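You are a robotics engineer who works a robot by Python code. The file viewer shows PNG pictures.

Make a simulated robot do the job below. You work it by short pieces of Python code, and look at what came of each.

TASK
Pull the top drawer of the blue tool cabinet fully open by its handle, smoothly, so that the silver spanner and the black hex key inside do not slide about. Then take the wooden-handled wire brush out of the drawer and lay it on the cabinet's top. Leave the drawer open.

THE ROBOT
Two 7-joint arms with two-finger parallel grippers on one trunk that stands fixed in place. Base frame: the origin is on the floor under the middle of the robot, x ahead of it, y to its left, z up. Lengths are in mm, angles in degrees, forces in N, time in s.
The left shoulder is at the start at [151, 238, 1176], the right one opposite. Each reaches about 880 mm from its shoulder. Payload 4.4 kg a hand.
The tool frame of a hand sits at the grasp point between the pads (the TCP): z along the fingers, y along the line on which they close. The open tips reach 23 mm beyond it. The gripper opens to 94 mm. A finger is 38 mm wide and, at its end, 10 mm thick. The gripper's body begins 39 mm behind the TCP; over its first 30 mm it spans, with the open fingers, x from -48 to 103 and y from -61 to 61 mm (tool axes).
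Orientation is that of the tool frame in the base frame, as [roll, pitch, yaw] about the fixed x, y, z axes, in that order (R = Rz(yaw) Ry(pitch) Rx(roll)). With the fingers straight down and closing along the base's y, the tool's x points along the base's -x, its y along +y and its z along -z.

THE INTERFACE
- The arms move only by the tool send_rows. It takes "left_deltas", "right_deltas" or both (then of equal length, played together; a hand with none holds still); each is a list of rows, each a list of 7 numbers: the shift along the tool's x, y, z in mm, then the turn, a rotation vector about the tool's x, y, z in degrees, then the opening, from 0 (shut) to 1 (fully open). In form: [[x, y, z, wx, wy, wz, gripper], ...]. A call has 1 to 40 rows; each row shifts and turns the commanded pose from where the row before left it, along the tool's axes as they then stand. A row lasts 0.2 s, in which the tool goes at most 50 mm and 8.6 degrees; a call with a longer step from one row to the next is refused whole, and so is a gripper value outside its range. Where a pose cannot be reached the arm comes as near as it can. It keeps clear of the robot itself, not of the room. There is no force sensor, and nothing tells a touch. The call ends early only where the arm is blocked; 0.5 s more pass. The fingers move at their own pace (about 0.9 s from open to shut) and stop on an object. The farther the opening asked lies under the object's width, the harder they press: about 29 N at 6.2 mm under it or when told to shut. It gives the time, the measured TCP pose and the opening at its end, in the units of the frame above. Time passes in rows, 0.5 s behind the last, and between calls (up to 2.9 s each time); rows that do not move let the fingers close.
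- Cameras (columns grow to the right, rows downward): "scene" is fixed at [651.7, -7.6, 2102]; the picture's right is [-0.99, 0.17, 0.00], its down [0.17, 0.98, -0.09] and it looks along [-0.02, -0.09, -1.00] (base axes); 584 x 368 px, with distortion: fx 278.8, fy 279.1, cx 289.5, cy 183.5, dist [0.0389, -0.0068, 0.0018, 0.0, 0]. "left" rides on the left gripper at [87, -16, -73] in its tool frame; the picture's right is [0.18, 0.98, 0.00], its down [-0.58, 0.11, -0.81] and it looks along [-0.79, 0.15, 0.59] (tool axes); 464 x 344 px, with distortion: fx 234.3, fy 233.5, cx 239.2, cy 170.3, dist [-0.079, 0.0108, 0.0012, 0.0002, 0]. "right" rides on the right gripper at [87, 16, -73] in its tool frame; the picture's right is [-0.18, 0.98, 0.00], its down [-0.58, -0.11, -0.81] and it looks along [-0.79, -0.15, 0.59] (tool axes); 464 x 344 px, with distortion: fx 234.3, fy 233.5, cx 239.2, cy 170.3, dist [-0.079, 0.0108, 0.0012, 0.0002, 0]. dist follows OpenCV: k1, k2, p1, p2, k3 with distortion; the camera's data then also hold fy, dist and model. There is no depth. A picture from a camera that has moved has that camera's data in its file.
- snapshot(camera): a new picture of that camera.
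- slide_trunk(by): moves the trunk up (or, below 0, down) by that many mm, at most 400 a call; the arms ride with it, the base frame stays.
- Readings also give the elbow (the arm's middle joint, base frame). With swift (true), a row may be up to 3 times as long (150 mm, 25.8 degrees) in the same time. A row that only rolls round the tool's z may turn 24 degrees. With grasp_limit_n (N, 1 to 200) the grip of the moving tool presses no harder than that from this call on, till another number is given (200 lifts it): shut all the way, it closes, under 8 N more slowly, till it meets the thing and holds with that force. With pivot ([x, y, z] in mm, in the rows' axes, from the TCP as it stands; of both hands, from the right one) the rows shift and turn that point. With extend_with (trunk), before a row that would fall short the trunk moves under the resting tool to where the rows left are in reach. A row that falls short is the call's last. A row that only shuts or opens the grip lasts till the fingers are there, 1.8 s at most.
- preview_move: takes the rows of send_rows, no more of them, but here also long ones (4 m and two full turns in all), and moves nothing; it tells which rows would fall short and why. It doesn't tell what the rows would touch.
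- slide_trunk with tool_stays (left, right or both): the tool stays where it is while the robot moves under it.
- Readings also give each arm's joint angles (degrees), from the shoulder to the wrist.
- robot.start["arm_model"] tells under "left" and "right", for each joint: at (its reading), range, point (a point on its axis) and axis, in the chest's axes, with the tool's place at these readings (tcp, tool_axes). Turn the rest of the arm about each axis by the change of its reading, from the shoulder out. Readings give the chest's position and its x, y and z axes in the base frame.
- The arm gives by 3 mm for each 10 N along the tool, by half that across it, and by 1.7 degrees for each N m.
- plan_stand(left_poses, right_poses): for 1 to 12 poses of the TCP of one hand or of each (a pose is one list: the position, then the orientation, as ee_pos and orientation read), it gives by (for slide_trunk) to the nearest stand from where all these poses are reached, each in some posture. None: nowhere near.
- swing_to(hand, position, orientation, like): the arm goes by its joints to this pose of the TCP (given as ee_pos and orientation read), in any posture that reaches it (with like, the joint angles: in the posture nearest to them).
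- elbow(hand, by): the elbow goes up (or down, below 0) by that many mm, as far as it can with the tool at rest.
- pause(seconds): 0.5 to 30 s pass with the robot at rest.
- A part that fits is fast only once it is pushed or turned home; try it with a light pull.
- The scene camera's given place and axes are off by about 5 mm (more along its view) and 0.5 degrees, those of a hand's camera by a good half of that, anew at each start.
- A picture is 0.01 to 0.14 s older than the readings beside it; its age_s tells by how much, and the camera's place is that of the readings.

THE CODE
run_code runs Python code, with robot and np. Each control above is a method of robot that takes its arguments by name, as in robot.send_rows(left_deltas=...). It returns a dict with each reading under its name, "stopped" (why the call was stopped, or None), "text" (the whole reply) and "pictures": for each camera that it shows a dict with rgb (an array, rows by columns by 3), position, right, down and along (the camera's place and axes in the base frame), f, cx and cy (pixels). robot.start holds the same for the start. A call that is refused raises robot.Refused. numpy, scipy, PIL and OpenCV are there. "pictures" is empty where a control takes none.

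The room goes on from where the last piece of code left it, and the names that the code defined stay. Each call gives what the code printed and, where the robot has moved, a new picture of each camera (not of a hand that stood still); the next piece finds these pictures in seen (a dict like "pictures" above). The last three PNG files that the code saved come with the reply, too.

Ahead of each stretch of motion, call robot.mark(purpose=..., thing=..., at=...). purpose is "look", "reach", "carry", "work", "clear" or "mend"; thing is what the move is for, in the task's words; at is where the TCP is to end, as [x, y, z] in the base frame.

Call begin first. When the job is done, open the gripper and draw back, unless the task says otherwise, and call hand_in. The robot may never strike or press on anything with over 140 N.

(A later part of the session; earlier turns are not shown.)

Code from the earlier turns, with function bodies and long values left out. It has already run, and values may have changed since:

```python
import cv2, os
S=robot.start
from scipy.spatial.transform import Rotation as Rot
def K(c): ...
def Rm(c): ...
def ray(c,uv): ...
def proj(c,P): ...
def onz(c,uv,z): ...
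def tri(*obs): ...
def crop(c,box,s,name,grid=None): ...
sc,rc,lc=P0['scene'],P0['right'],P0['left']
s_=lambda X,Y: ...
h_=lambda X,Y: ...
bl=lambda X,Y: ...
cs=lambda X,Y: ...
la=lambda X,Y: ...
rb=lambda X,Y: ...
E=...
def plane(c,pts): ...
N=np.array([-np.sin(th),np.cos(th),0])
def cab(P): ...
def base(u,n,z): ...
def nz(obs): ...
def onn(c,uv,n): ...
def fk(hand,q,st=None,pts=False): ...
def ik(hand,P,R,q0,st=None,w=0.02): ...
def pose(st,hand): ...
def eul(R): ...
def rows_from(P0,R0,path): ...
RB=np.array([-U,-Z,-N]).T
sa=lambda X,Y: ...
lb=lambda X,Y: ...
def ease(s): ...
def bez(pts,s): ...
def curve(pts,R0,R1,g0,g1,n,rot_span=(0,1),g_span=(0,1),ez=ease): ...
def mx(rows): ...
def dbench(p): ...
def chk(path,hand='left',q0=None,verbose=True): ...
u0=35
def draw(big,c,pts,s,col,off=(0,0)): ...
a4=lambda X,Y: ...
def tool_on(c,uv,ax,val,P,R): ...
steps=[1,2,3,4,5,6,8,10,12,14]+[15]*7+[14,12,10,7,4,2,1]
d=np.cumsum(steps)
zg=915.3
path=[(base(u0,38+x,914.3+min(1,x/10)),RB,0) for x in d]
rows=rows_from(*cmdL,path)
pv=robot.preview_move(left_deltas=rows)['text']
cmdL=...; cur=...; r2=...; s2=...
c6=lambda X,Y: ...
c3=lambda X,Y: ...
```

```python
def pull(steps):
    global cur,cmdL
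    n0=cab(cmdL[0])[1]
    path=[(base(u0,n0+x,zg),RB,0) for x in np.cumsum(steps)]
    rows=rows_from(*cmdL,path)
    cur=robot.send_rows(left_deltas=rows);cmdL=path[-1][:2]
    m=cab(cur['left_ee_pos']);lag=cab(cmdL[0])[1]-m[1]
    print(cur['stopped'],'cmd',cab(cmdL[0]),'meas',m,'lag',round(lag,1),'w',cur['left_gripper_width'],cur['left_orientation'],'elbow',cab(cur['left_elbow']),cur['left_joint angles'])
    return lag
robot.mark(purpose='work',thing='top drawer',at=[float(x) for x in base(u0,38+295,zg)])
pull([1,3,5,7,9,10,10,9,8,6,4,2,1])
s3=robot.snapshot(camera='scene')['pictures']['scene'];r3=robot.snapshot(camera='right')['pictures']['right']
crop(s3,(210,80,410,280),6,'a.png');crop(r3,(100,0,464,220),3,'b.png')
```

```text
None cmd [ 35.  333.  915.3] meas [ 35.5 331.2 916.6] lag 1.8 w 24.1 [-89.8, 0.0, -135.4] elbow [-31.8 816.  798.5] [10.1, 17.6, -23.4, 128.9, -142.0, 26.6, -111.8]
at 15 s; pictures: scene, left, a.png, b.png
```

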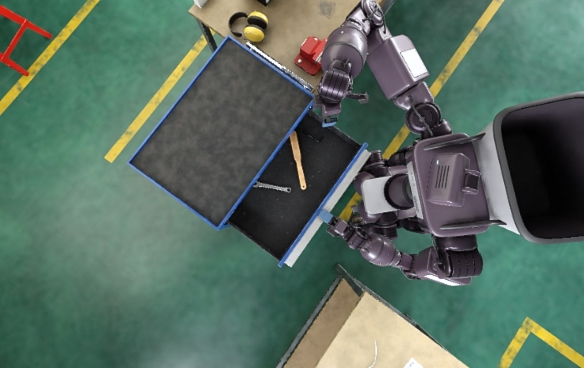

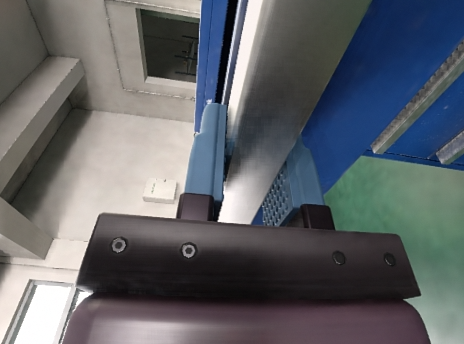

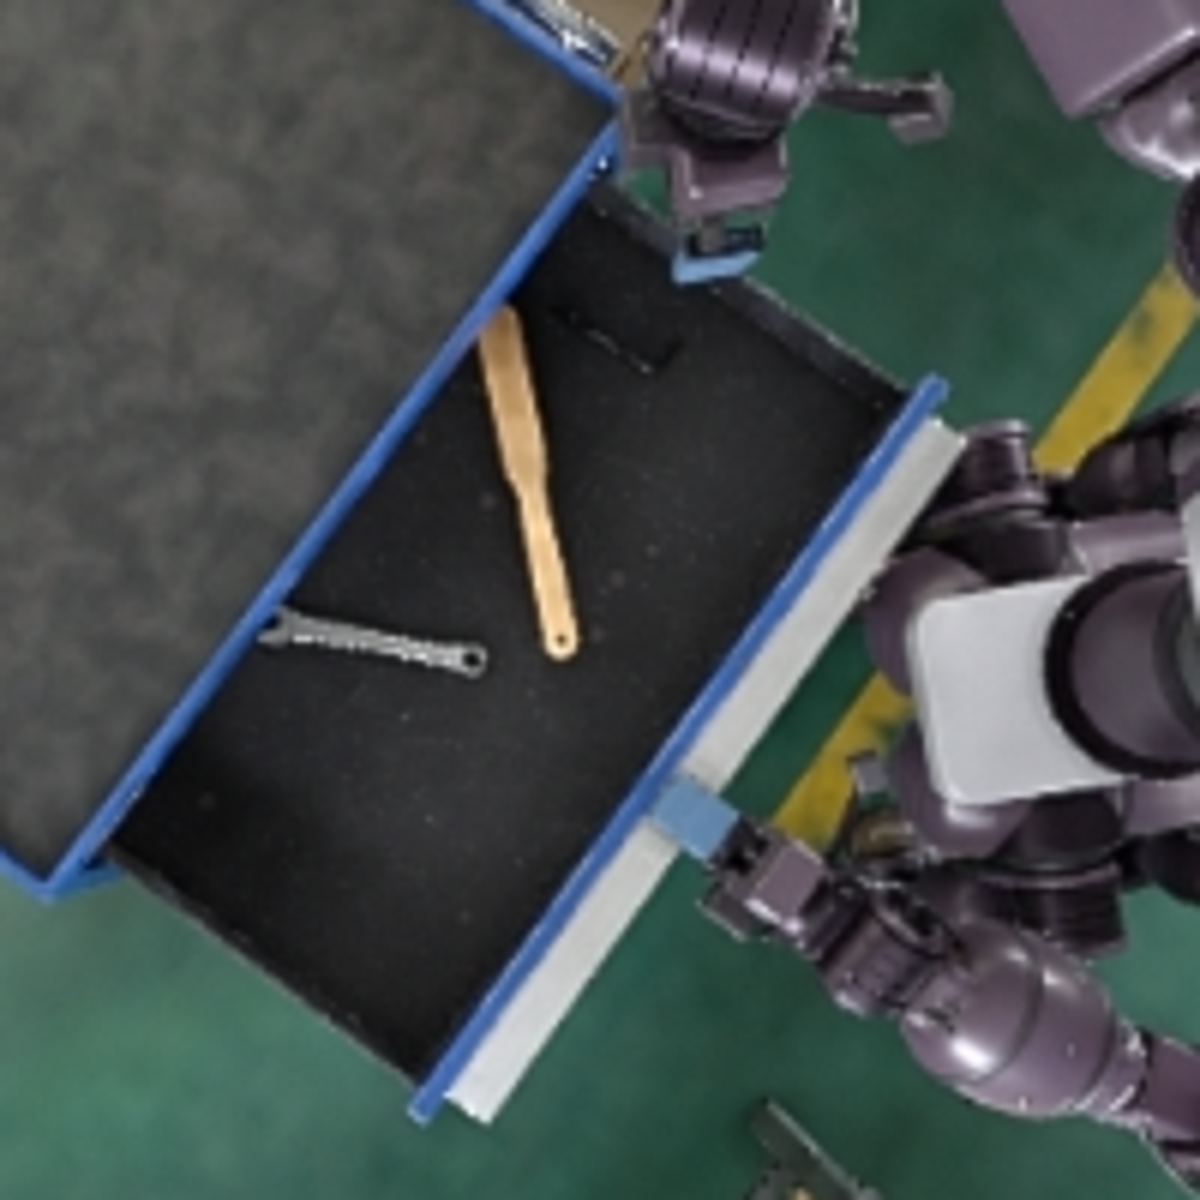

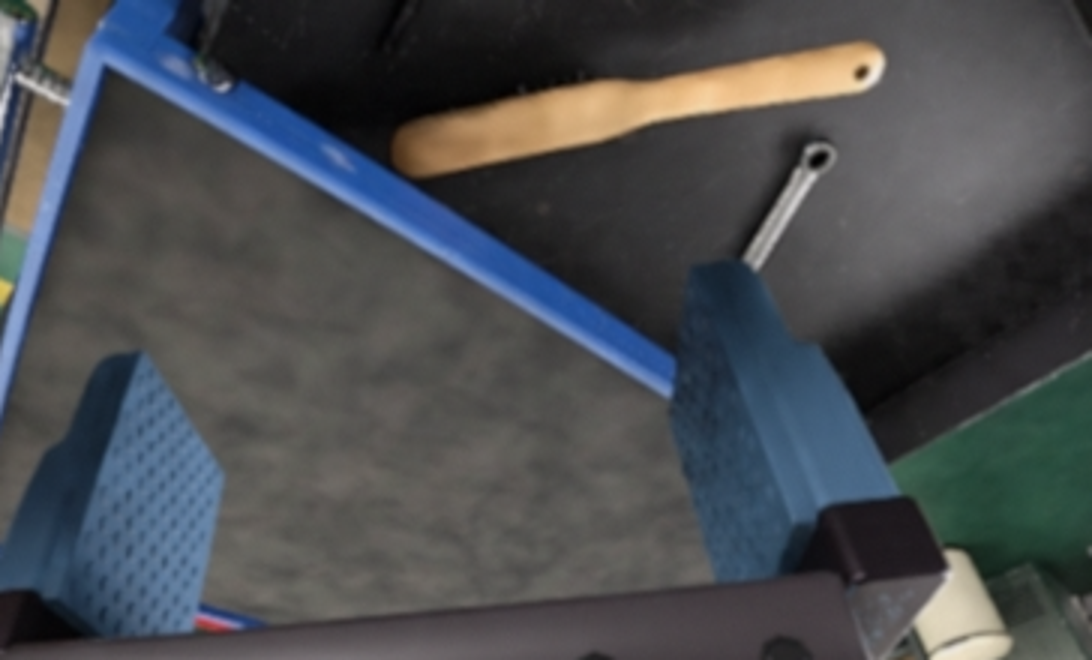

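```python
n0=cab(cmdL[0])[1]
print(robot.preview_move(left_deltas=rows_from(*cmdL,[(base(u0,n0+x,zg),RB,0) for x in range(20,141,20)]))['text'])
robot.mark(purpose='work',thing='top drawer',at=[float(x) for x in base(u0,n0+80,zg)])
for i in range(4):
    lag=pull([2,5,6,5,2])
    if lag>4.2 or cur['stopped']: break
s4=robot.snapshot(camera='scene')['pictures']['scene'];r4=robot.snapshot(camera='right')['pictures']['right']
crop(s4,(210,80,410,280),6,'a.png');crop(r4,(100,0,464,220),3,'b.png')
```

```text
every row is in reach
None cmd [ 35.  353.  915.3] meas [ 35.  351.1 915.9] lag 1.9 w 24.1 [-89.8, 0.0, -135.4] elbow [-28.9 836.5 805.6] [7.8, 20.0, -23.1, 131.1, -140.8, 25.5, -111.9]
None cmd [ 35.  373.  915.3] meas [ 36.  372.3 917.1] lag 0.7 w 24.1 [-89.7, 0.1, -135.6] elbow [-24.8 857.6 812.3] [5.4, 22.8, -22.7, 133.3, -139.2, 24.1, -112.1]
None cmd [ 35.  393.  915.3] meas [ 34.7 390.4 916.1] lag 2.6 w 24.1 [-89.8, 0.0, -135.3] elbow [-23.3 882.1 818.7] [3.0, 25.6, -22.2, 135.2, -137.7, 22.3, -112.3]
None cmd [ 35.  413.  915.3] meas [ 35.  411.2 916.4] lag 1.8 w 24.1 [-89.8, 0.0, -135.3] elbow [-23.6 906.8 832. ] [0.5, 28.7, -21.8, 137.0, -136.1, 20.1, -112.6]
at 20 s; pictures: scene, left, a.png, b.png
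```

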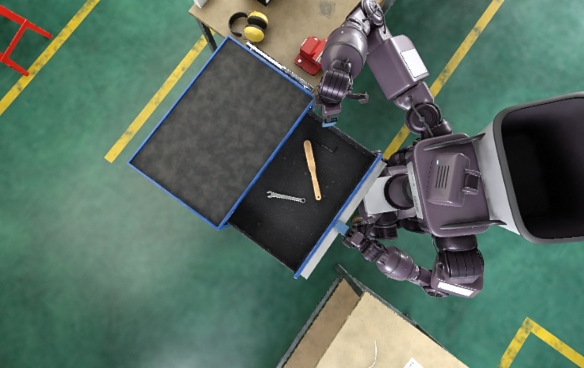

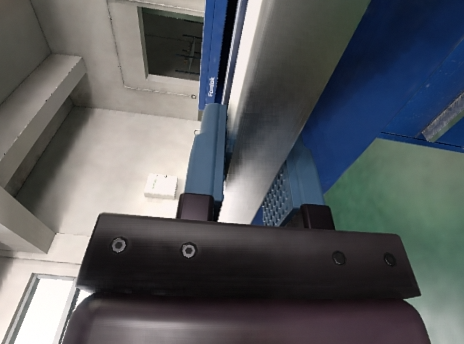

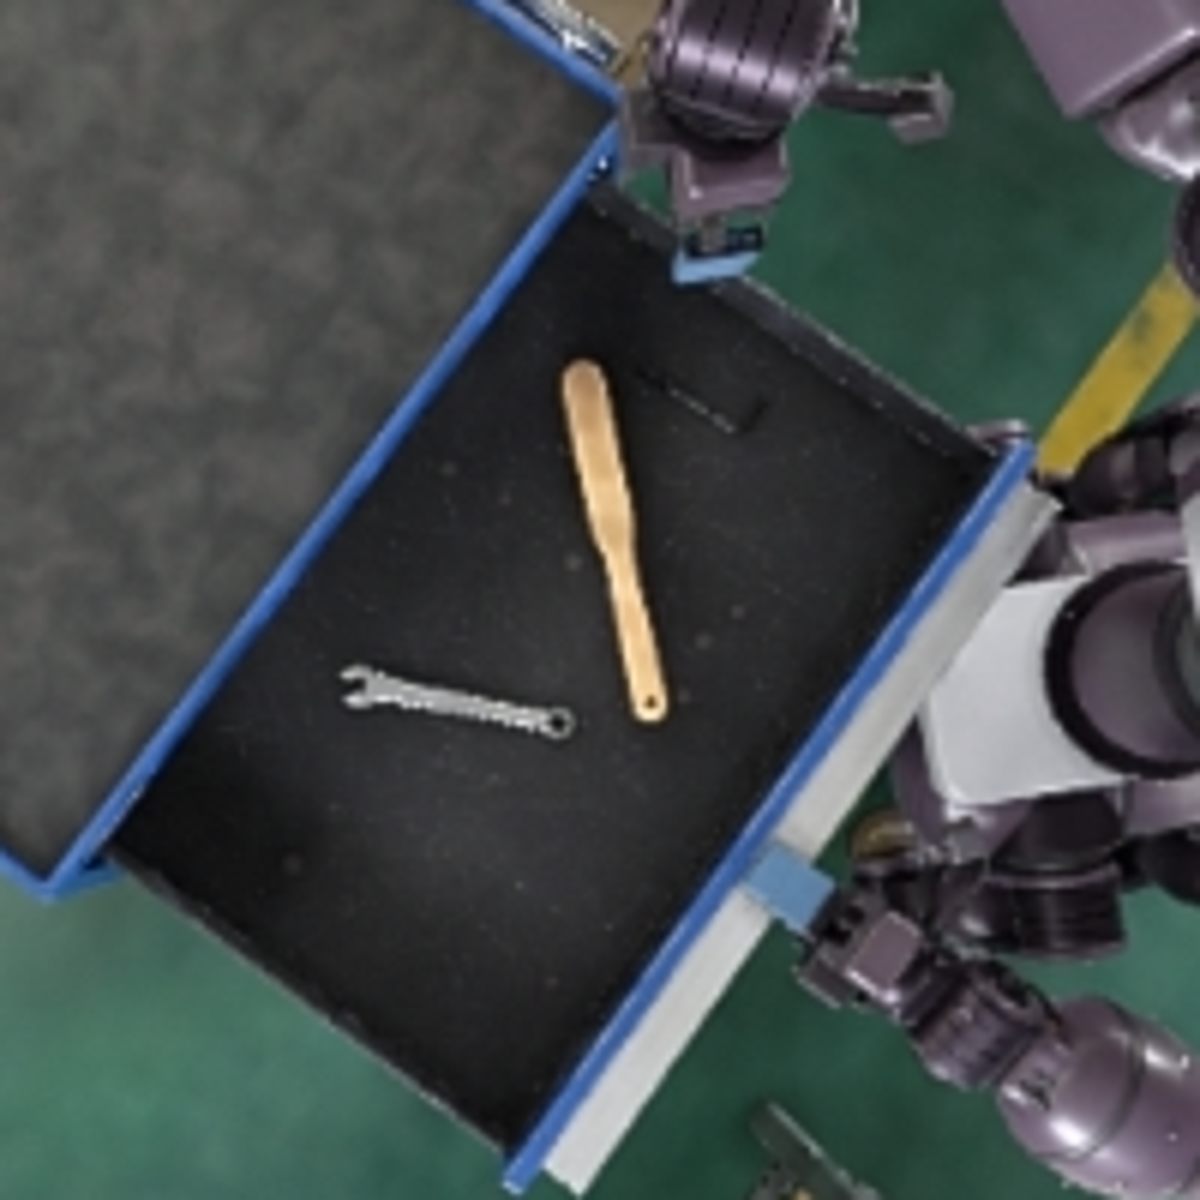

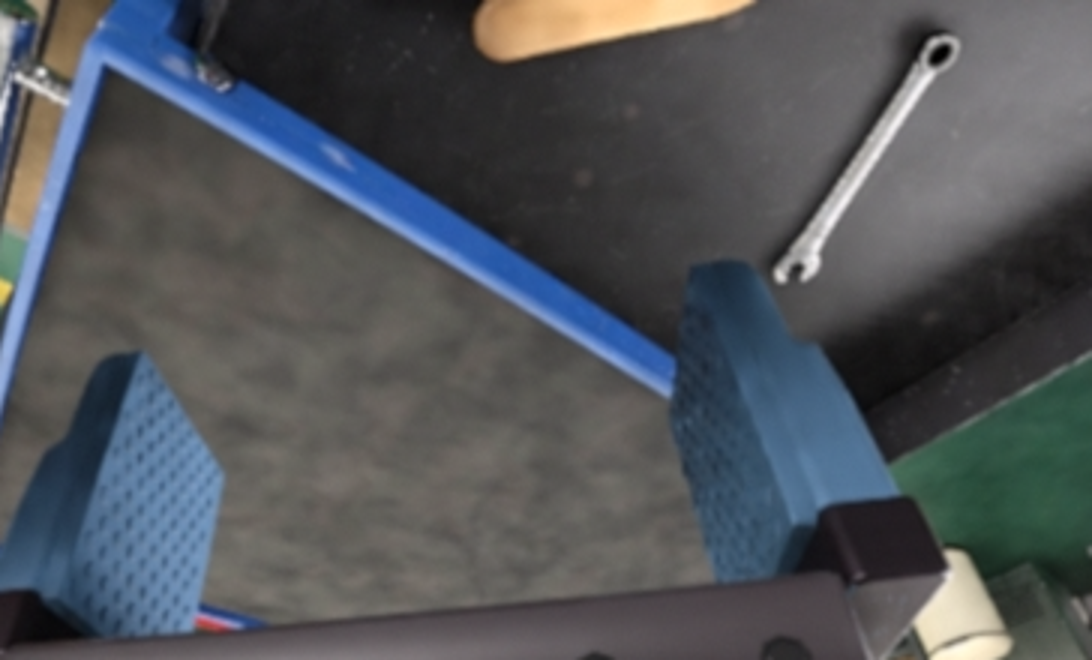

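```python
n0=cab(cmdL[0])[1]
robot.mark(purpose='work',thing='top drawer',at=[float(x) for x in base(u0,n0+40,zg)])
for i in range(3):
    lag=pull([2,4,6,4,2])
    if lag>4.2 or cur['stopped']: break
s5=robot.snapshot(camera='scene')['pictures']['scene'];r5=robot.snapshot(camera='right')['pictures']['right']
crop(s5,(210,90,410,290),6,'a.png');crop(r5,(100,0,464,220),3,'b.png')
```

```text
None cmd [ 35.  431.  915.3] meas [ 34.6 420.7 916.9] lag 10.3 w 24.0 [-89.8, -0.1, -135.5] elbow [-17.7 921.4 840.6] [-0.9, 30.7, -21.6, 137.9, -135.0, 18.5, -112.8]
at 22 s; pictures: scene, left, a.png, b.png
```

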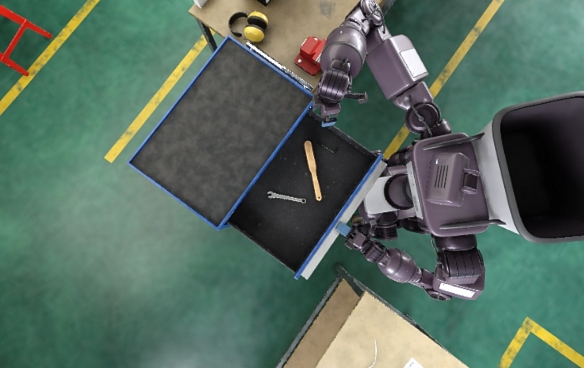

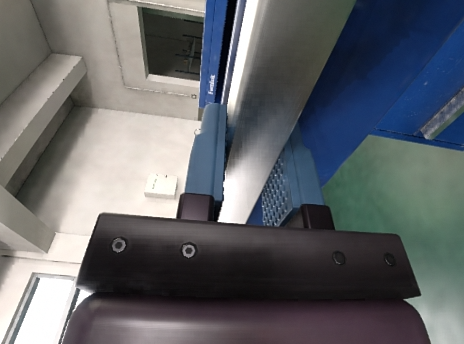

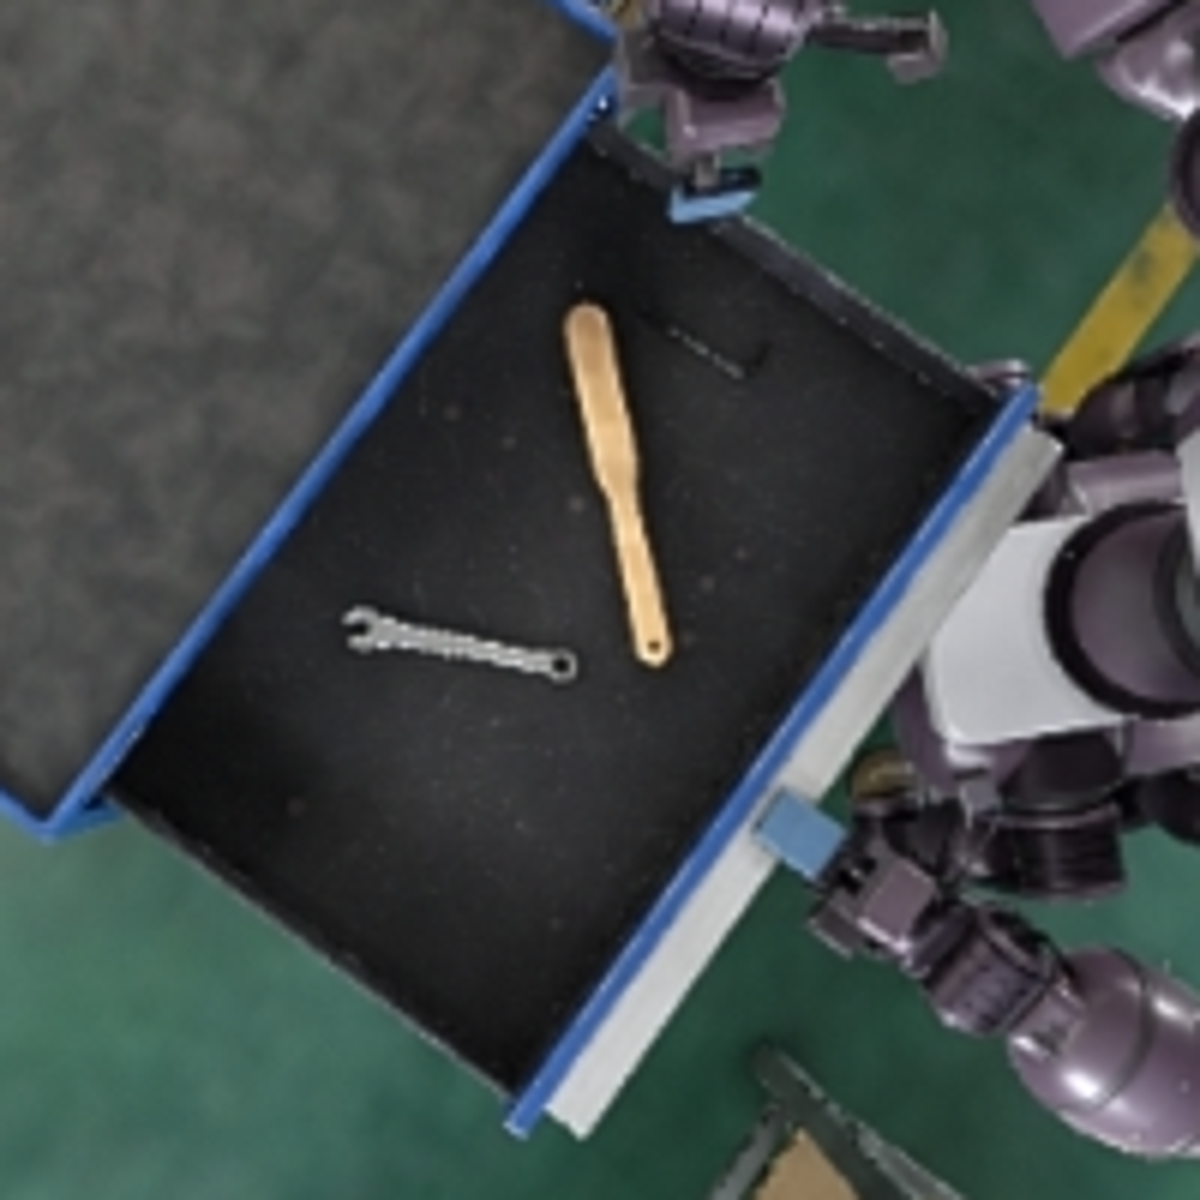

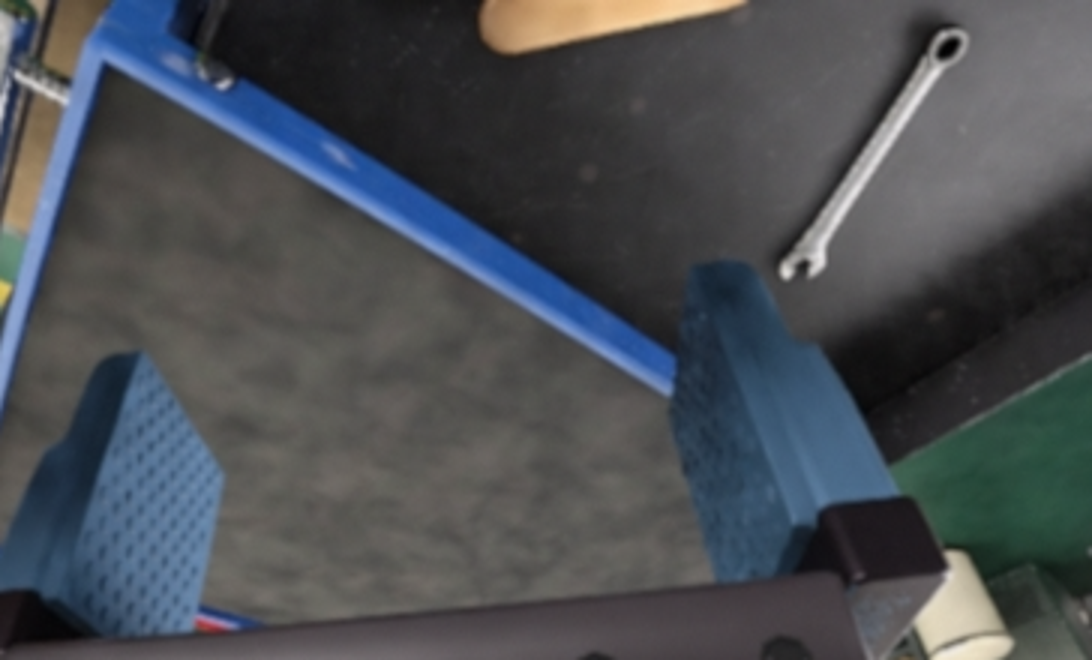

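```python
print(cur['text'])
PRn,RRn=pose(cur,'right')
for xy in [(290,-70),(260,-60),(230,-60),(200,-100)]:
    for Rp in (Rot.from_euler('xyz',[180,0,180],degrees=True).as_matrix(),Rot.from_euler('xyz',[180,0,-90],degrees=True).as_matrix()):
        zs=list(range(1000,560,-20))
        path=[(np.array([420,-200,1050.]),Rp,0)]+[(np.array([*xy,z],float),Rp,0) for z in zs]
        t=robot.preview_move(right_deltas=rows_from(PRn,RRn,path))['text']
        print(xy,eul(Rp),t[:60],'...',t[t.find('('):][:150])
```

```text
clock: 21.7
left_ee_pos: [440.1, 108.9, 916.9]
left_orientation: [-89.8, -0.1, -135.5]
left_gripper_width: 24.0
left_joint angles: [-0.9, 30.7, -21.6, 137.9, -135.0, 18.5, -112.8]
left_elbow: [50.2, 427.3, 840.6]
right_ee_pos: [477.2, -314.1, 1209.5]
right_orientation: [180.0, -0.2, 179.9]
right_gripper_width: 93.9
right_joint angles: [74.5, 88.2, -20.6, 124.7, -64.8, 113.2, -117.3]
right_elbow: [307.4, -578.0, 1224.9]
left joints allow a turn about the tool's z of: [90.0, -170.0]
trunk travel left (down, up): [-175.0, 213.0]
chest position: [105.9, -0.5, 1167.7]
chest axes: [[0.9572, 0.0005, -0.2895], [0.0, 1.0, 0.0017], [0.2895, -0.0016, 0.9572]]
(290, -70) [180.   0. 180.] right hand would fall short: row 1, 2, 3, 4, 5, 6, 7, 8, 9,  ... (row 1: joint 4, 6 at its end (1 is at the shoulder); short by 18.0 mm and 0.0 degrees; no clear posture reaches the last pose from here; with extend_
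(290, -70) [180.   0. -90.] right hand would fall short: row 1, 2, 3, 4, 5, 6, 7, 8, 9,  ... (row 1: joint 4, 6, 7 at its end (1 is at the shoulder); short by 19.0 mm and 9.0 degrees; no clear posture reaches the last pose from here; with exte
(260, -60) [180.   0. 180.] right hand would fall short: row 1, 2, 3, 4, 5, 6, 7, 8, 9,  ... (row 1: joint 4, 6 at its end (1 is at the shoulder); short by 18.0 mm and 0.0 degrees; no clear posture reaches the last pose from here; with extend_
(260, -60) [180.   0. -90.] right hand would fall short: row 1, 2, 3, 4, 5, 6, 7, 8, 9,  ... (row 1: joint 4, 6, 7 at its end (1 is at the shoulder); short by 19.0 mm and 9.0 degrees; no clear posture reaches the last pose from here; with exte
(230, -60) [180.   0. 180.] right hand would fall short: row 1, 2, 3, 4, 5, 6, 7, 8, 9,  ... (row 1: joint 4, 6 at its end (1 is at the shoulder); short by 18.0 mm and 0.0 degrees; no clear posture reaches the last pose from here; with extend_
(230, -60) [180.   0. -90.] right hand would fall short: row 1, 2, 3, 4, 5, 6, 7, 8, 9,  ... (row 1: joint 4, 6, 7 at its end (1 is at the shoulder); short by 19.0 mm and 9.0 degrees; no clear posture reaches the last pose from here; with exte
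(200, -100) [180.   0. 180.] right hand would fall short: row 1, 2, 3, 4, 5, 6, 7, 8, 9,  ... (row 1: joint 4, 6 at its end (1 is at the shoulder); short by 18.0 mm and 0.0 degrees; no clear posture reaches the last pose from here; with extend_
(200, -100) [180.   0. -90.] right hand would fall short: row 1, 2, 3, 4, 5, 6, 7, 8, 9,  ... (row 1: joint 4, 6, 7 at its end (1 is at the shoulder); short by 19.0 mm and 9.0 degrees; no clear posture reaches the last pose from here; with exte
at 22 s; pictures: scene
```

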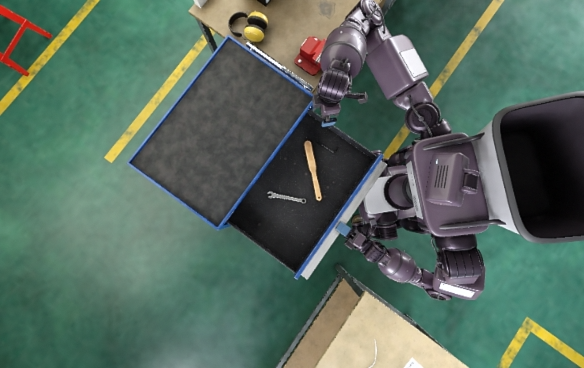

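```python
def shift(a,b,box):
    A=cv2.cvtColor(a['rgb'].astype(np.uint8),cv2.COLOR_RGB2GRAY)[box[1]:box[3],box[0]:box[2]].astype(np.float32)
    B=cv2.cvtColor(b['rgb'].astype(np.uint8),cv2.COLOR_RGB2GRAY)[box[1]:box[3],box[0]:box[2]].astype(np.float32)
    W=np.eye(2,3,dtype=np.float32);cv2.findTransformECC(A,B,W,cv2.MOTION_TRANSLATION,(3,100,1e-6),None,3);return [round(float(x),2) for x in W[:,2]]
print('waist',shift(s4,s5,(378,178,408,208)),'cab',shift(s4,s5,(122,150,150,180)),'drawer',shift(s4,s5,(285,262,315,285)))
# probe with the fingers pointing at the body
for tgt in [(290,-70),(250,-60),(210,-50)]:
  for yaw,pit in ((90,30),(135,30),(180,30)):
    dz=np.array([np.cos(np.radians(yaw))*np.sin(np.radians(pit)),np.sin(np.radians(yaw))*np.sin(np.radians(pit)),-np.cos(np.radians(pit))])
    ax=np.cross(RRn[:,2],dz);Rp=Rot.from_rotvec(ax/np.linalg.norm(ax)*np.radians(pit)).as_matrix()@RRn
    zs=list(range(900,500,-20))
    path=[(np.array([450,-250,950.]),Rp,0)]+[(np.array([*tgt,z],float),Rp,0) for z in zs]
    t=robot.preview_move(right_deltas=rows_from(PRn,RRn,path))['text']
    print(tgt,yaw,t[t.find('('):][:110] if '(' in t else t)
```

```text
waist [-0.02, -0.06] cab [-0.1, -0.02] drawer [0.62, 0.5]
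(290, -70) 90 (row 2: joint 4 at its end (1 is at the shoulder); short by 178.0 mm and 0.0 degrees; no clear posture reaches
(290, -70) 135 (row 2: joint 4, 6 at its end (1 is at the shoulder); short by 62.0 mm and 0.0 degrees; no clear posture reach
(290, -70) 180 (row 16: the arm would meet the robot's body; short by 12.0 mm and 0.0 degrees; no clear posture reaches the l
(250, -60) 90 (row 2: joint 4 at its end (1 is at the shoulder); short by 217.0 mm and 0.0 degrees; no clear posture reaches
(250, -60) 135 (row 2: joint 4, 6 at its end (1 is at the shoulder); short by 128.0 mm and 0.0 degrees; no clear posture reac
(250, -60) 180 (row 16: the arm would meet the robot's body; short by 11.0 mm and 0.0 degrees; no clear posture reaches the l
(210, -50) 90 (row 2: joint 4 at its end (1 is at the shoulder); short by 256.0 mm and 0.0 degrees; no clear posture reaches
(210, -50) 135 (row 2: joint 4, 6 at its end (1 is at the shoulder); short by 178.0 mm and 0.0 degrees; no clear posture reac
(210, -50) 180 (row 2: joint 4, 6 at its end (1 is at the shoulder); short by 113.0 mm and 0.0 degrees; no clear posture reac
at 22 s; pictures: scene
```

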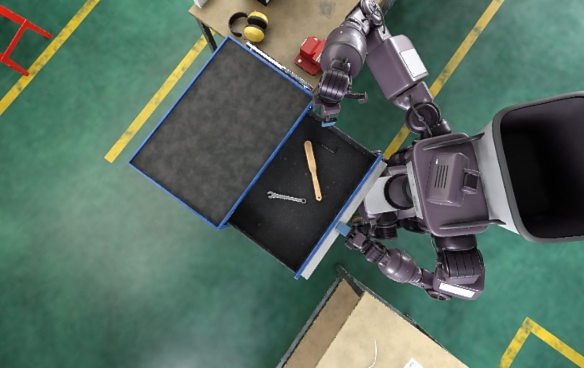

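```python
for end in [(50,490,920),(70,500,925),(85,510,930)]:
    path=[(base(u0,426,zg),RB,0),(base(u0,426,zg),RB,.6)]+curve([base(u0,426,zg),base(u0,470,zg),base(*end)],RB,RB,.6,.6,7)
    print(end,robot.preview_move(left_deltas=rows_from(*cmdL,path))['text'])
    chk(path[-1:])
c6b=lambda X,Y:((X+.5)/6-.5+210,(Y+.5)/6-.5+90)
for nm,z,pts in [('spanner hole',855,[(s2,c6(391,601)),(s3,c6(473,660)),(s4,c6(558,721)),(s5,c6b(561,664))]),('hex',848,[(s2,c6(572,314)),(s3,c6(652,371)),(s4,c6(740,431)),(s5,c6b(743,376))]),('brush hole',885,[(s2,c6(478,578)),(s3,c6(561,638)),(s4,c6(650,702)),(s5,c6b(654,646))])]:
    print(nm,[cab(onz(c,p,z))[:2]-[0,t] for (c,p),t in zip(pts,(217,292.5,372.5,376))])
# right camera: stereo by the drawer's known shift
def moved(c,t): d=dict(c);d['position']=np.array(c['position'])-t*N;return d
print('brush hole',tri((moved(r2,217-376),c3(745,177)),(moved(r3,292.5-376),c3(862,73))))
print('spanner hole',tri((moved(r2,217-376),c3(720,243)),(moved(r3,292.5-376),c3(818,157)),(moved(r4,372.5-376),c3(940,52))))
print('brush head end',tri((moved(r3,292.5-376),c3(391,152)),(moved(r4,372.5-376),c3(473,28))))
print('floor spot',tri((moved(r2,217-376),c3(667,69)),(s5,c6b(707,582))))
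for nm,a,b in [('brush hole',(654,646),(moved(r3,292.5-376),c3(862,73))),('head end',(583,303),(moved(r3,292.5-376),c3(391,152))),('spanner hole',(561,664),(moved(r4,372.5-376),c3(940,52)))]:
    print(nm,tri((s5,c6b(*a)),b))
crop(s5,(295,132,335,208),16,'a.png')
```

```text
(50, 490, 920) every row is in reach
[ 50. 490. 920.] [ -14.6   15.    -2.6  141.  -100.    38.6 -150.3] 1.7 [-147.6  925.4  840.3] 343 148
(70, 500, 925) every row is in reach
[ 70. 500. 925.] [  -8.7   52.5  -17.6  141.  -127.2    1.4 -108.3] 0.2 [  49.7 1007.9  942.8] 172 160
(85, 510, 930) every row is in reach
[ 85. 510. 930.] [  -9.3   57.5  -16.2  140.6 -128.1   -2.3 -103.6] 0.0 [  68.7 1016.5  968.2] 172 170
spanner hole [array([  35.6, -157.5]), array([  35.8, -157.3]), array([  36. , -159.4]), array([  36.5, -159.8])]
hex [array([-224.1, -174.6]), array([-223.4, -174.9]), array([-224.3, -173.9]), array([-222.4, -173.4])]
brush hole [array([ -13.6, -112.5]), array([ -13. , -113.1]), array([ -12.5, -113.5]), array([ -11.8, -113. ])]
brush hole (array([513.5, -32.3, 887.5]), [0.0, 0.0])
spanner hole (array([577.4, -31. , 857.9]), [1.0, 0.9, 0.4])
brush head end (array([ 521.2, -291.4,  875.6]), [0.6, 0.6])
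floor spot (array([464.2, -74.7, 843.3]), [3.2, 3.2])
brush hole (array([516.3, -33.6, 885.6]), [2.9, 2.9])
head end (array([ 523.6, -294.1,  873.3]), [2.8, 2.8])
spanner hole (array([582.2, -32.2, 854.7]), [4.3, 4.3])
at 22 s; pictures: scene, a.png
```

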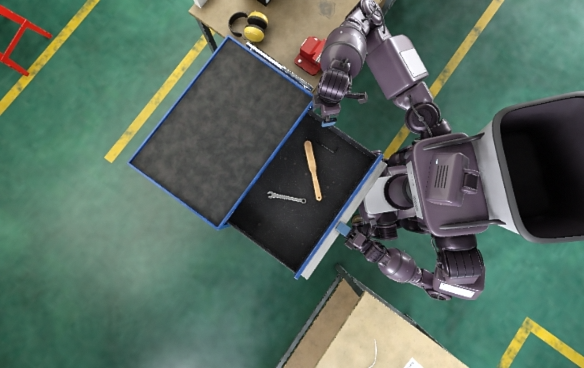

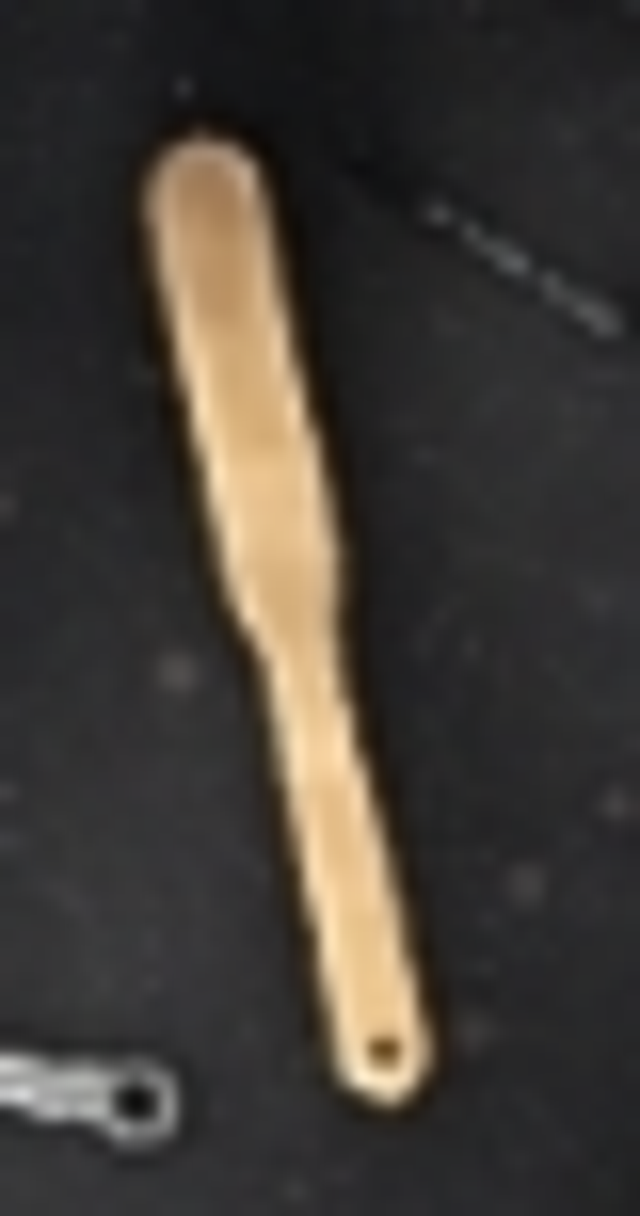

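```python
path=[(base(u0,428,zg+.5),RB,0),(base(u0,426,zg+.5),RB,0),(base(u0,426,zg+.5),RB,.6)]+curve([base(u0,426,zg+.5),base(u0,472,zg+.5),base(72,502,925)],RB,RB,.6,.6,7)
rows=rows_from(*cmdL,path);pv=robot.preview_move(left_deltas=rows)['text'];print(pv)
if pv.startswith('every'):
    robot.mark(purpose='clear',thing='handle of the top drawer',at=[float(x) for x in path[-1][0]])
    cur=robot.send_rows(left_deltas=rows);print(cur['text']);cmdL=path[-1][:2]
    print(cab(cur['left_ee_pos']),cab(cur['left_elbow']))
    s6=robot.snapshot(camera='scene')['pictures']['scene'];r6=robot.snapshot(camera='right')['pictures']['right']
    print('drawer shift px',shift(s5,s6,(285,262,315,285)))
    crop(s6,(210,90,410,290),6,'a.png')
```

```text
every row is in reach
clock: 24.5
left_ee_pos: [410.2, 194.2, 925.0]
left_orientation: [-89.9, 0.0, -135.0]
left_gripper_width: 55.9
left_joint angles: [-9.0, 53.0, -17.0, 141.0, -124.2, 1.1, -110.7]
left_elbow: [36.9, 537.8, 946.1]
right_ee_pos: [475.6, -311.8, 1210.7]
right_orientation: [-179.9, -0.1, 179.9]
right_gripper_width: 93.9
right_joint angles: [74.5, 88.2, -20.6, 124.7, -64.8, 113.2, -117.3]
right_elbow: [307.4, -578.0, 1224.9]
left joints allow a turn about the tool's z of: [100.0, -320.0]
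trunk travel left (down, up): [-175.0, 213.0]
chest position: [104.9, -0.2, 1166.7]
chest axes: [[0.9577, 0.0, -0.2878], [0.0, 1.0, -0.0001], [0.2878, 0.0001, 0.9577]]
[ 73.5 502.3 925. ] [  50.7 1009.2  946.1]
drawer shift px [0.01, -0.02]
at 25 s; pictures: scene, left, a.png
```

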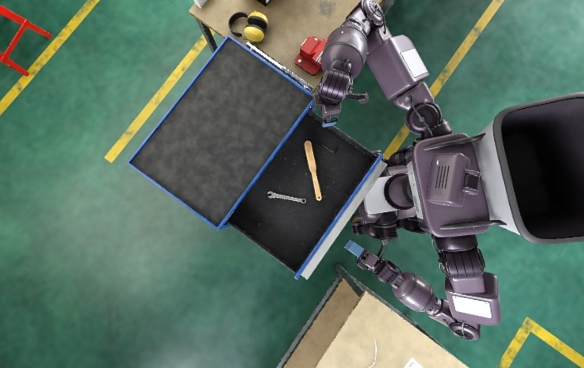

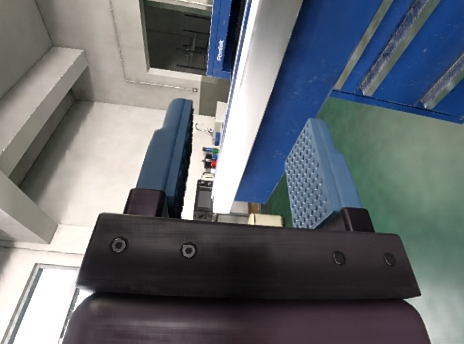

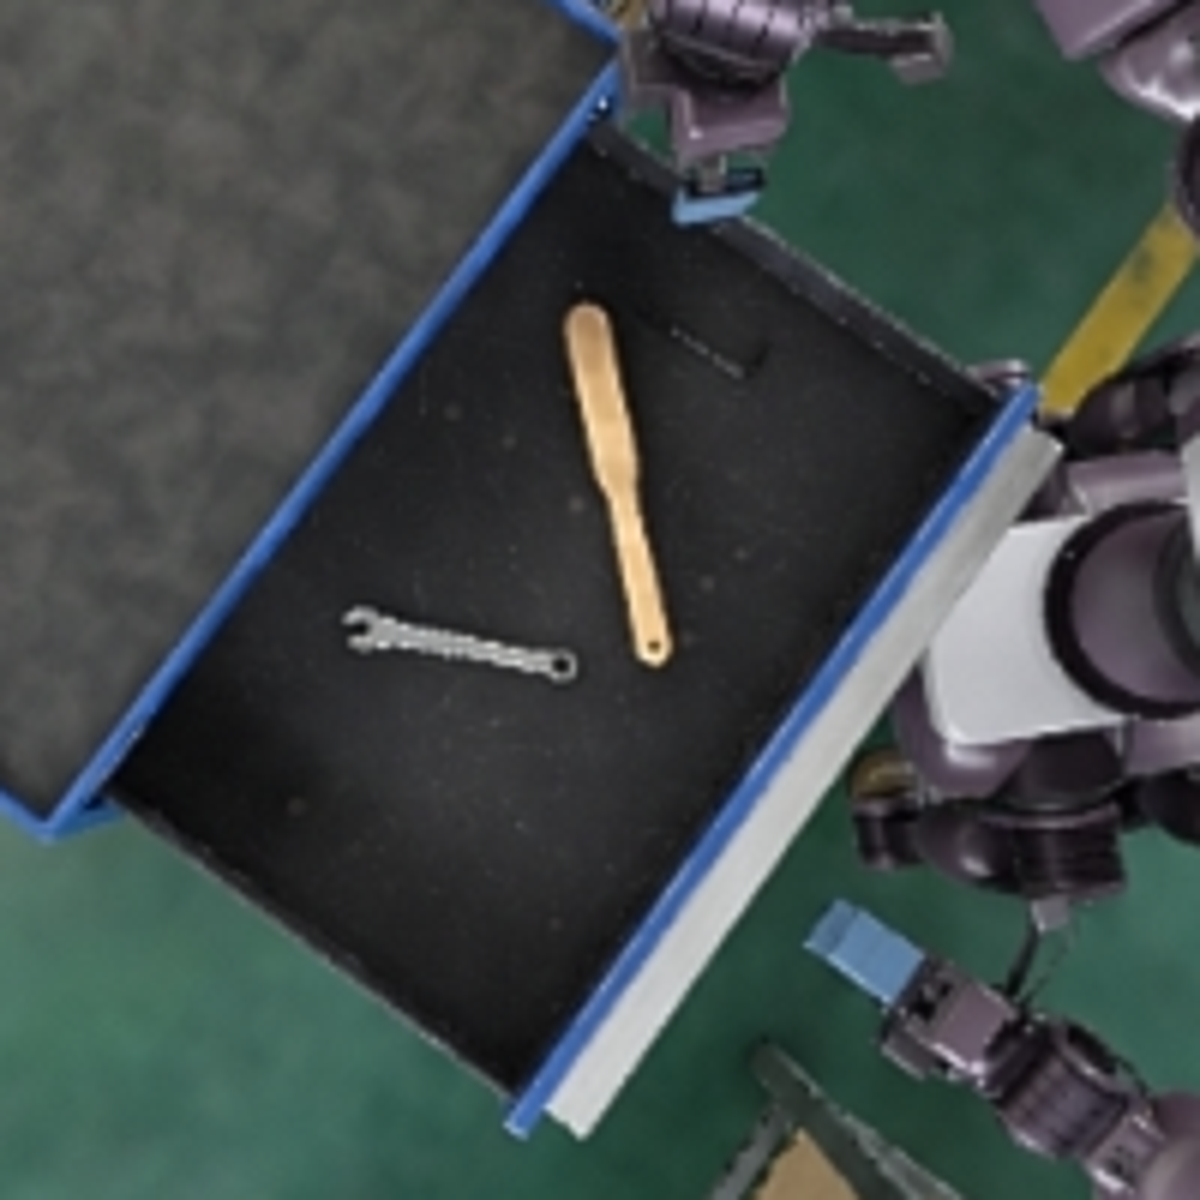

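```python
cmdR=pose(S,'right')
G=np.array([516.5,-132,884.]);yaw=91.7
RG=Rot.from_euler('xyz',[180,0,yaw],degrees=True).as_matrix()
pre=G+[0,0,75]
path=curve([cmdR[0],np.array([520,-200,1150.]),pre+[0,0,70],pre],cmdR[1],RG,1,.62,19,rot_span=(0,.95))
place=base(-90,-150,1000)
full=path+[(G,RG,.62),(G+[0,0,100],RG,0),(G+[60,-60,170],RG,0),(place+[0,0,50],RG,0),(place,RG,0),(place+[0,0,120],RG,.6)]
print(mx(rows_from(*cmdR,path)),robot.preview_move(right_deltas=rows_from(*cmdR,full))['text'],place)
q=np.array(cur['right_joint angles'])
for P,R,g in full:
    q,e=ik('right',P,R,q);J=fk('right',q,pts=True)[2];print(cab(P),q,round(e,1),cab(J[3]))
```

```text
(np.float64(27.3), np.float64(7.3)) every row is in reach [ 753.8 -383.9 1000. ]
[-234.8   98.2 1209.8] [  76.8   89.   -23.6  124.8  -64.5  112.  -116.6] 0.0 [-543.8   29.4 1230.4]
[-227.4  101.5 1205.4] [  77.7   87.5  -24.9  125.   -65.2  111.9 -113.2] 0.0 [-535.1   25.8 1227. ]
[-216.1  106.7 1198.2] [  79.    85.3  -26.7  125.4  -66.3  111.6 -108. ] 0.0 [-522.1   20.9 1221.9]
[-201.9  113.6 1188.1] [  80.3   82.7  -29.   125.8  -67.8  111.  -101.4] 0.0 [-506.1   15.7 1215.6]
[-186.1  121.8 1175.1] [ 81.4  79.8 -31.7 126.3 -69.8 110.2 -93.8] 0.0 [-488.3   11.  1208.1]
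[-169.5  130.9 1159.3] [ 82.2  76.8 -34.4 126.7 -72.1 109.1 -85.4] 0.0 [-469.6    7.  1199.6]
[-153.1  140.6 1141.1] [ 82.6  73.8 -37.3 127.1 -74.8 107.9 -76.7] 0.0 [-451.1    4.3 1189.7]
[-137.7  150.5 1120.9] [ 82.5  70.8 -40.1 127.4 -77.8 106.5 -67.7] 0.0 [-433.6    2.7 1178.6]
[-123.8  160.  1099.4] [ 82.1  67.9 -42.8 127.5 -81.  105.2 -58.8] 0.0 [-417.8    2.3 1166.3]
[-111.8  168.9 1077.4] [ 81.4  65.3 -45.3 127.5 -84.3 103.9 -50.1] 0.0 [-404.1    3.  1153.3]
[-102.   176.7 1055.5] [ 80.4  63.  -47.5 127.4 -87.5 102.8 -41.8] 0.0 [-393.1    4.4 1139.9]
[ -94.4  183.1 1034.7] [ 79.2  61.  -49.5 127.1 -90.6 101.7 -34.1] 0.0 [-384.7    6.4 1126.8]
[ -88.8  188.2 1015.7] [ 78.   59.4 -51.  126.8 -93.4 100.9 -27.1] 0.0 [-379.     8.6 1114.5]
[-85.  191.7 998.9] [ 76.7  58.1 -52.3 126.5 -95.8 100.1 -21. ] 0.0 [-375.6   10.9 1103.5]
[-82.8 194.  984.8] [ 75.5  57.2 -53.2 126.2 -97.9  99.5 -15.7] 0.0 [-374.1   12.9 1094.2]
[-81.6 195.3 973.7] [ 74.5  56.6 -53.8 125.9 -99.5  99.  -11.5] 0.0 [-373.8   14.5 1086.8]
[-81.1 195.8 965.6] [  73.8   56.2  -54.3  125.7 -100.6   98.6  -10.1] 0.0 [-374.2   15.6 1082. ]
[-80.9 195.9 960.7] [  73.4   56.1  -54.7  125.6 -101.2   98.2  -10.3] 0.0 [-374.7   16.2 1079.4]
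[-80.9 195.9 959. ] [  73.3   56.   -54.8  125.5 -101.5   98.1  -10.3] 0.0 [-374.9   16.4 1078.5]
[-80.9 195.9 884. ] [  67.5   54.   -60.2  122.3 -110.8   92.6  -12.8] 0.0 [-384.    26.7 1041.5]
[-80.9 195.9 984. ] [ 75.6  56.8 -53.4 126.1 -98.1  99.5  -9.5] 0.0 [-371.4   13.4 1093.2]
[ -80.6  111.1 1054. ] [ 79.5  64.1 -47.  116.8 -90.  102.7 -23.1] 0.0 [-401.9    4.  1139.8]
[ -90. -150. 1050.] [ 83.5  65.  -50.5  71.4 -96.3  99.4 -68.1] 0.0 [-397.     3.  1159.2]
[ -90. -150. 1000.] [ 79.6  63.9 -51.4  71.6 -97.8  94.8 -68.2] 0.0 [-399.9    4.3 1137.1]
[ -90. -150. 1120.] [ 89.9  65.5 -49.6  69.  -95.  105.8 -68.8] 0.0 [-387.5    3.6 1190.7]
at 25 s; pictures: scene
```

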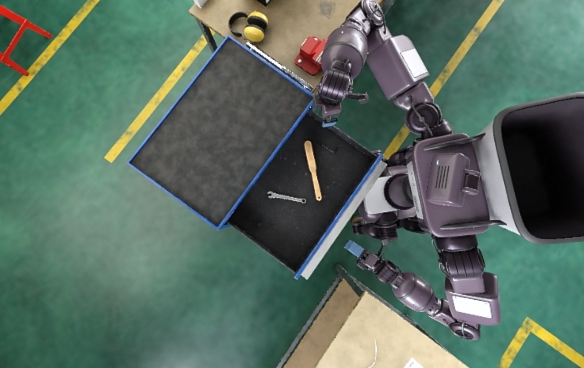

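```python
pre=G+[0,0,105]
path=curve([cmdR[0],np.array([515,-210,1170.]),pre+[0,0,70],pre],cmdR[1],RG,1,.62,17,rot_span=(0,.97))
rows=rows_from(*cmdR,path);pv=robot.preview_move(right_deltas=rows)['text'];print(mx(rows),pv)
if pv.startswith('every'):
    robot.mark(purpose='reach',thing='wooden-handled wire brush',at=[float(x) for x in pre])
    cur=robot.send_rows(right_deltas=rows);print(cur['text']);cmdR=path[-1][:2]
    print(cab(cur['right_ee_pos']),cab(cur['right_elbow']))
    r7=robot.snapshot(camera='right')['pictures']['right'];s7=robot.snapshot(camera='scene')['pictures']['scene']
    crop(r7,(0,0,464,260),3,'a.png')
```

```text
(np.float64(28.5), np.float64(8.0)) every row is in reach
clock: 28.3
left_ee_pos: [410.2, 193.8, 925.0]
left_orientation: [-89.9, 0.0, -135.0]
left_gripper_width: 55.9
left_joint angles: [-8.9, 53.1, -17.3, 140.8, -128.9, 1.0, -106.0]
left_elbow: [35.8, 539.8, 946.4]
right_ee_pos: [516.8, -130.5, 990.4]
right_orientation: [179.8, -0.1, 91.7]
right_gripper_width: 58.6
right_joint angles: [81.6, 59.7, -60.3, 126.2, -95.3, 94.0, -8.7]
right_elbow: [441.8, -470.4, 1130.0]
right joints allow a turn about the tool's z of: [180.0, -160.0]
trunk travel left (down, up): [-175.0, 213.0]
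chest position: [103.9, 0.1, 1168.1]
chest axes: [[0.9583, 0.0, -0.2859], [0.0, 1.0, 0.0], [0.2859, 0.0, 0.9583]]
[-79.7 196.8 990.4] [-372.4    8.5 1130. ]
at 28 s; pictures: scene, right, a.png
```

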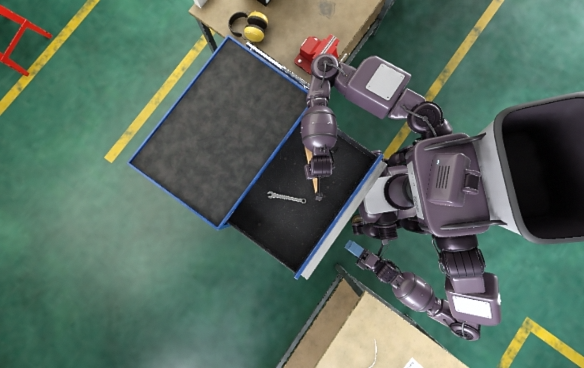

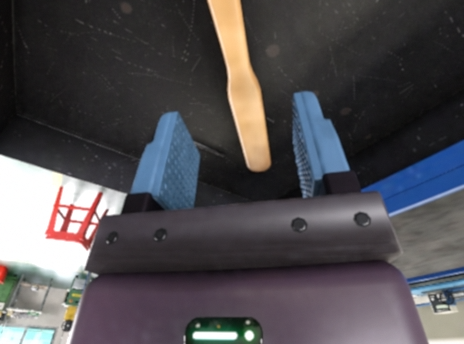

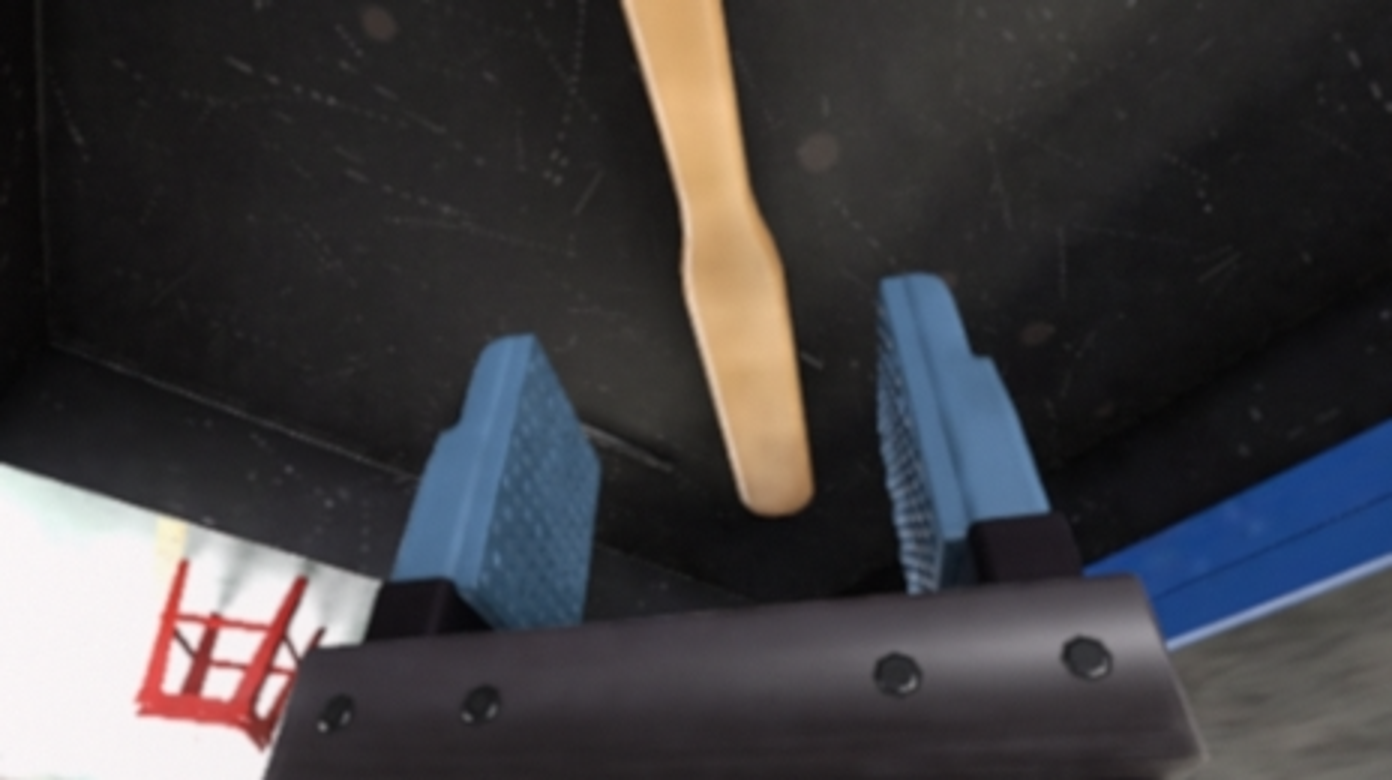

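```python
m3=moved(r3,292.5-376);m2=moved(r2,217-376);m4=moved(r4,372.5-376)
print('spot a',tri((m2,c3(667,69)),(r7,h_(377,22))))
print('spot b',tri((m4,c3(583,178)),(r7,h_(1103,408))))
print('spot c',tri((m4,c3(632,111)),(r7,h_(1040,333))))
print('spot d',tri((m3,c3(543,208)),(r7,h_(818,152))))
print('shoulder L',tri((m3,c3(615,80)),(r7,h_(683,275))),'R',tri((m3,c3(622,135)),(r7,h_(782,262))))
print('head end',tri((m3,c3(391,152)),(r7,h_(777,517))))
for z in (878,885):
    print(z,[ (onz(r7,h_(*a),z),onz(r7,h_(*b),z)) for a,b in [((622,5),(722,5)),((678,190),(750,185)),((683,275),(782,262)),((738,490),(813,485))]])
print('rim front',nz([(r7,h_(1170,645)),(r7,h_(1388,553))]+[(rc,x) for x in E['rimfront'][1]]))
Pc,Rc=pose(cur,'right')
print('tips',tool_on(r7,h_(533,335),2,23,Pc,Rc),tool_on(r7,h_(600,460),2,23,Pc,Rc),tool_on(r7,h_(880,280),2,23,Pc,Rc),Rc.T@(r7['position']-Pc))
crop(r6,(70,0,160,200),7,'a.png');crop(r7,(350,130,464,290),8,'b.png')
```

```text
spot a (array([445.1, -84.4, 886.7]), [1.6, 1.6])
spot b (array([ 626.2, -236.5,  884.5]), [14.5, 14.5])
spot c (array([ 598.3, -207.2,  873.7]), [17.2, 17.2])
spot d (array([ 568.3, -183.3,  837.5]), [31.4, 31.4])
shoulder L (array([ 500.2, -164.6,  885.4]), [1.4, 1.4]) R (array([ 529.3, -161.1,  890.2]), [1.7, 1.7])
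head end (array([ 517.4, -290. ,  886.9]), [1.0, 1.0])
878 [(array([500.2, -95. , 878. ]), array([523.1, -98.7, 878. ])), (array([ 504. , -142.7,  878. ]), array([ 524.1, -144.3,  878. ])), (array([ 500. , -170.6,  878. ]), array([ 530.7, -170.6,  878. ])), (array([ 502.6, -280.7,  878. ]), array([ 534.8, -282.1,  878. ]))]
885 [(array([501.3, -93.1, 885. ]), array([523.4, -96.7, 885. ])), (array([ 505., -139.,  885.]), array([ 524.3, -140.6,  885. ])), (array([ 501.2, -165.8,  885. ]), array([ 530.7, -165.8,  885. ])), (array([ 503.7, -271.9,  885. ]), array([ 534.6, -273.2,  885. ]))]
rim front (array([  8. , 967.6]), array([ 0.9, -1. ,  1.5, -1.4]))
tips [ 13.4 -30.3  23. ] [-21.5 -29.3  23. ] [14.  29.9 23. ] [ 86.5  16.9 -74.6]
at 28 s; pictures: a.png, b.png
```

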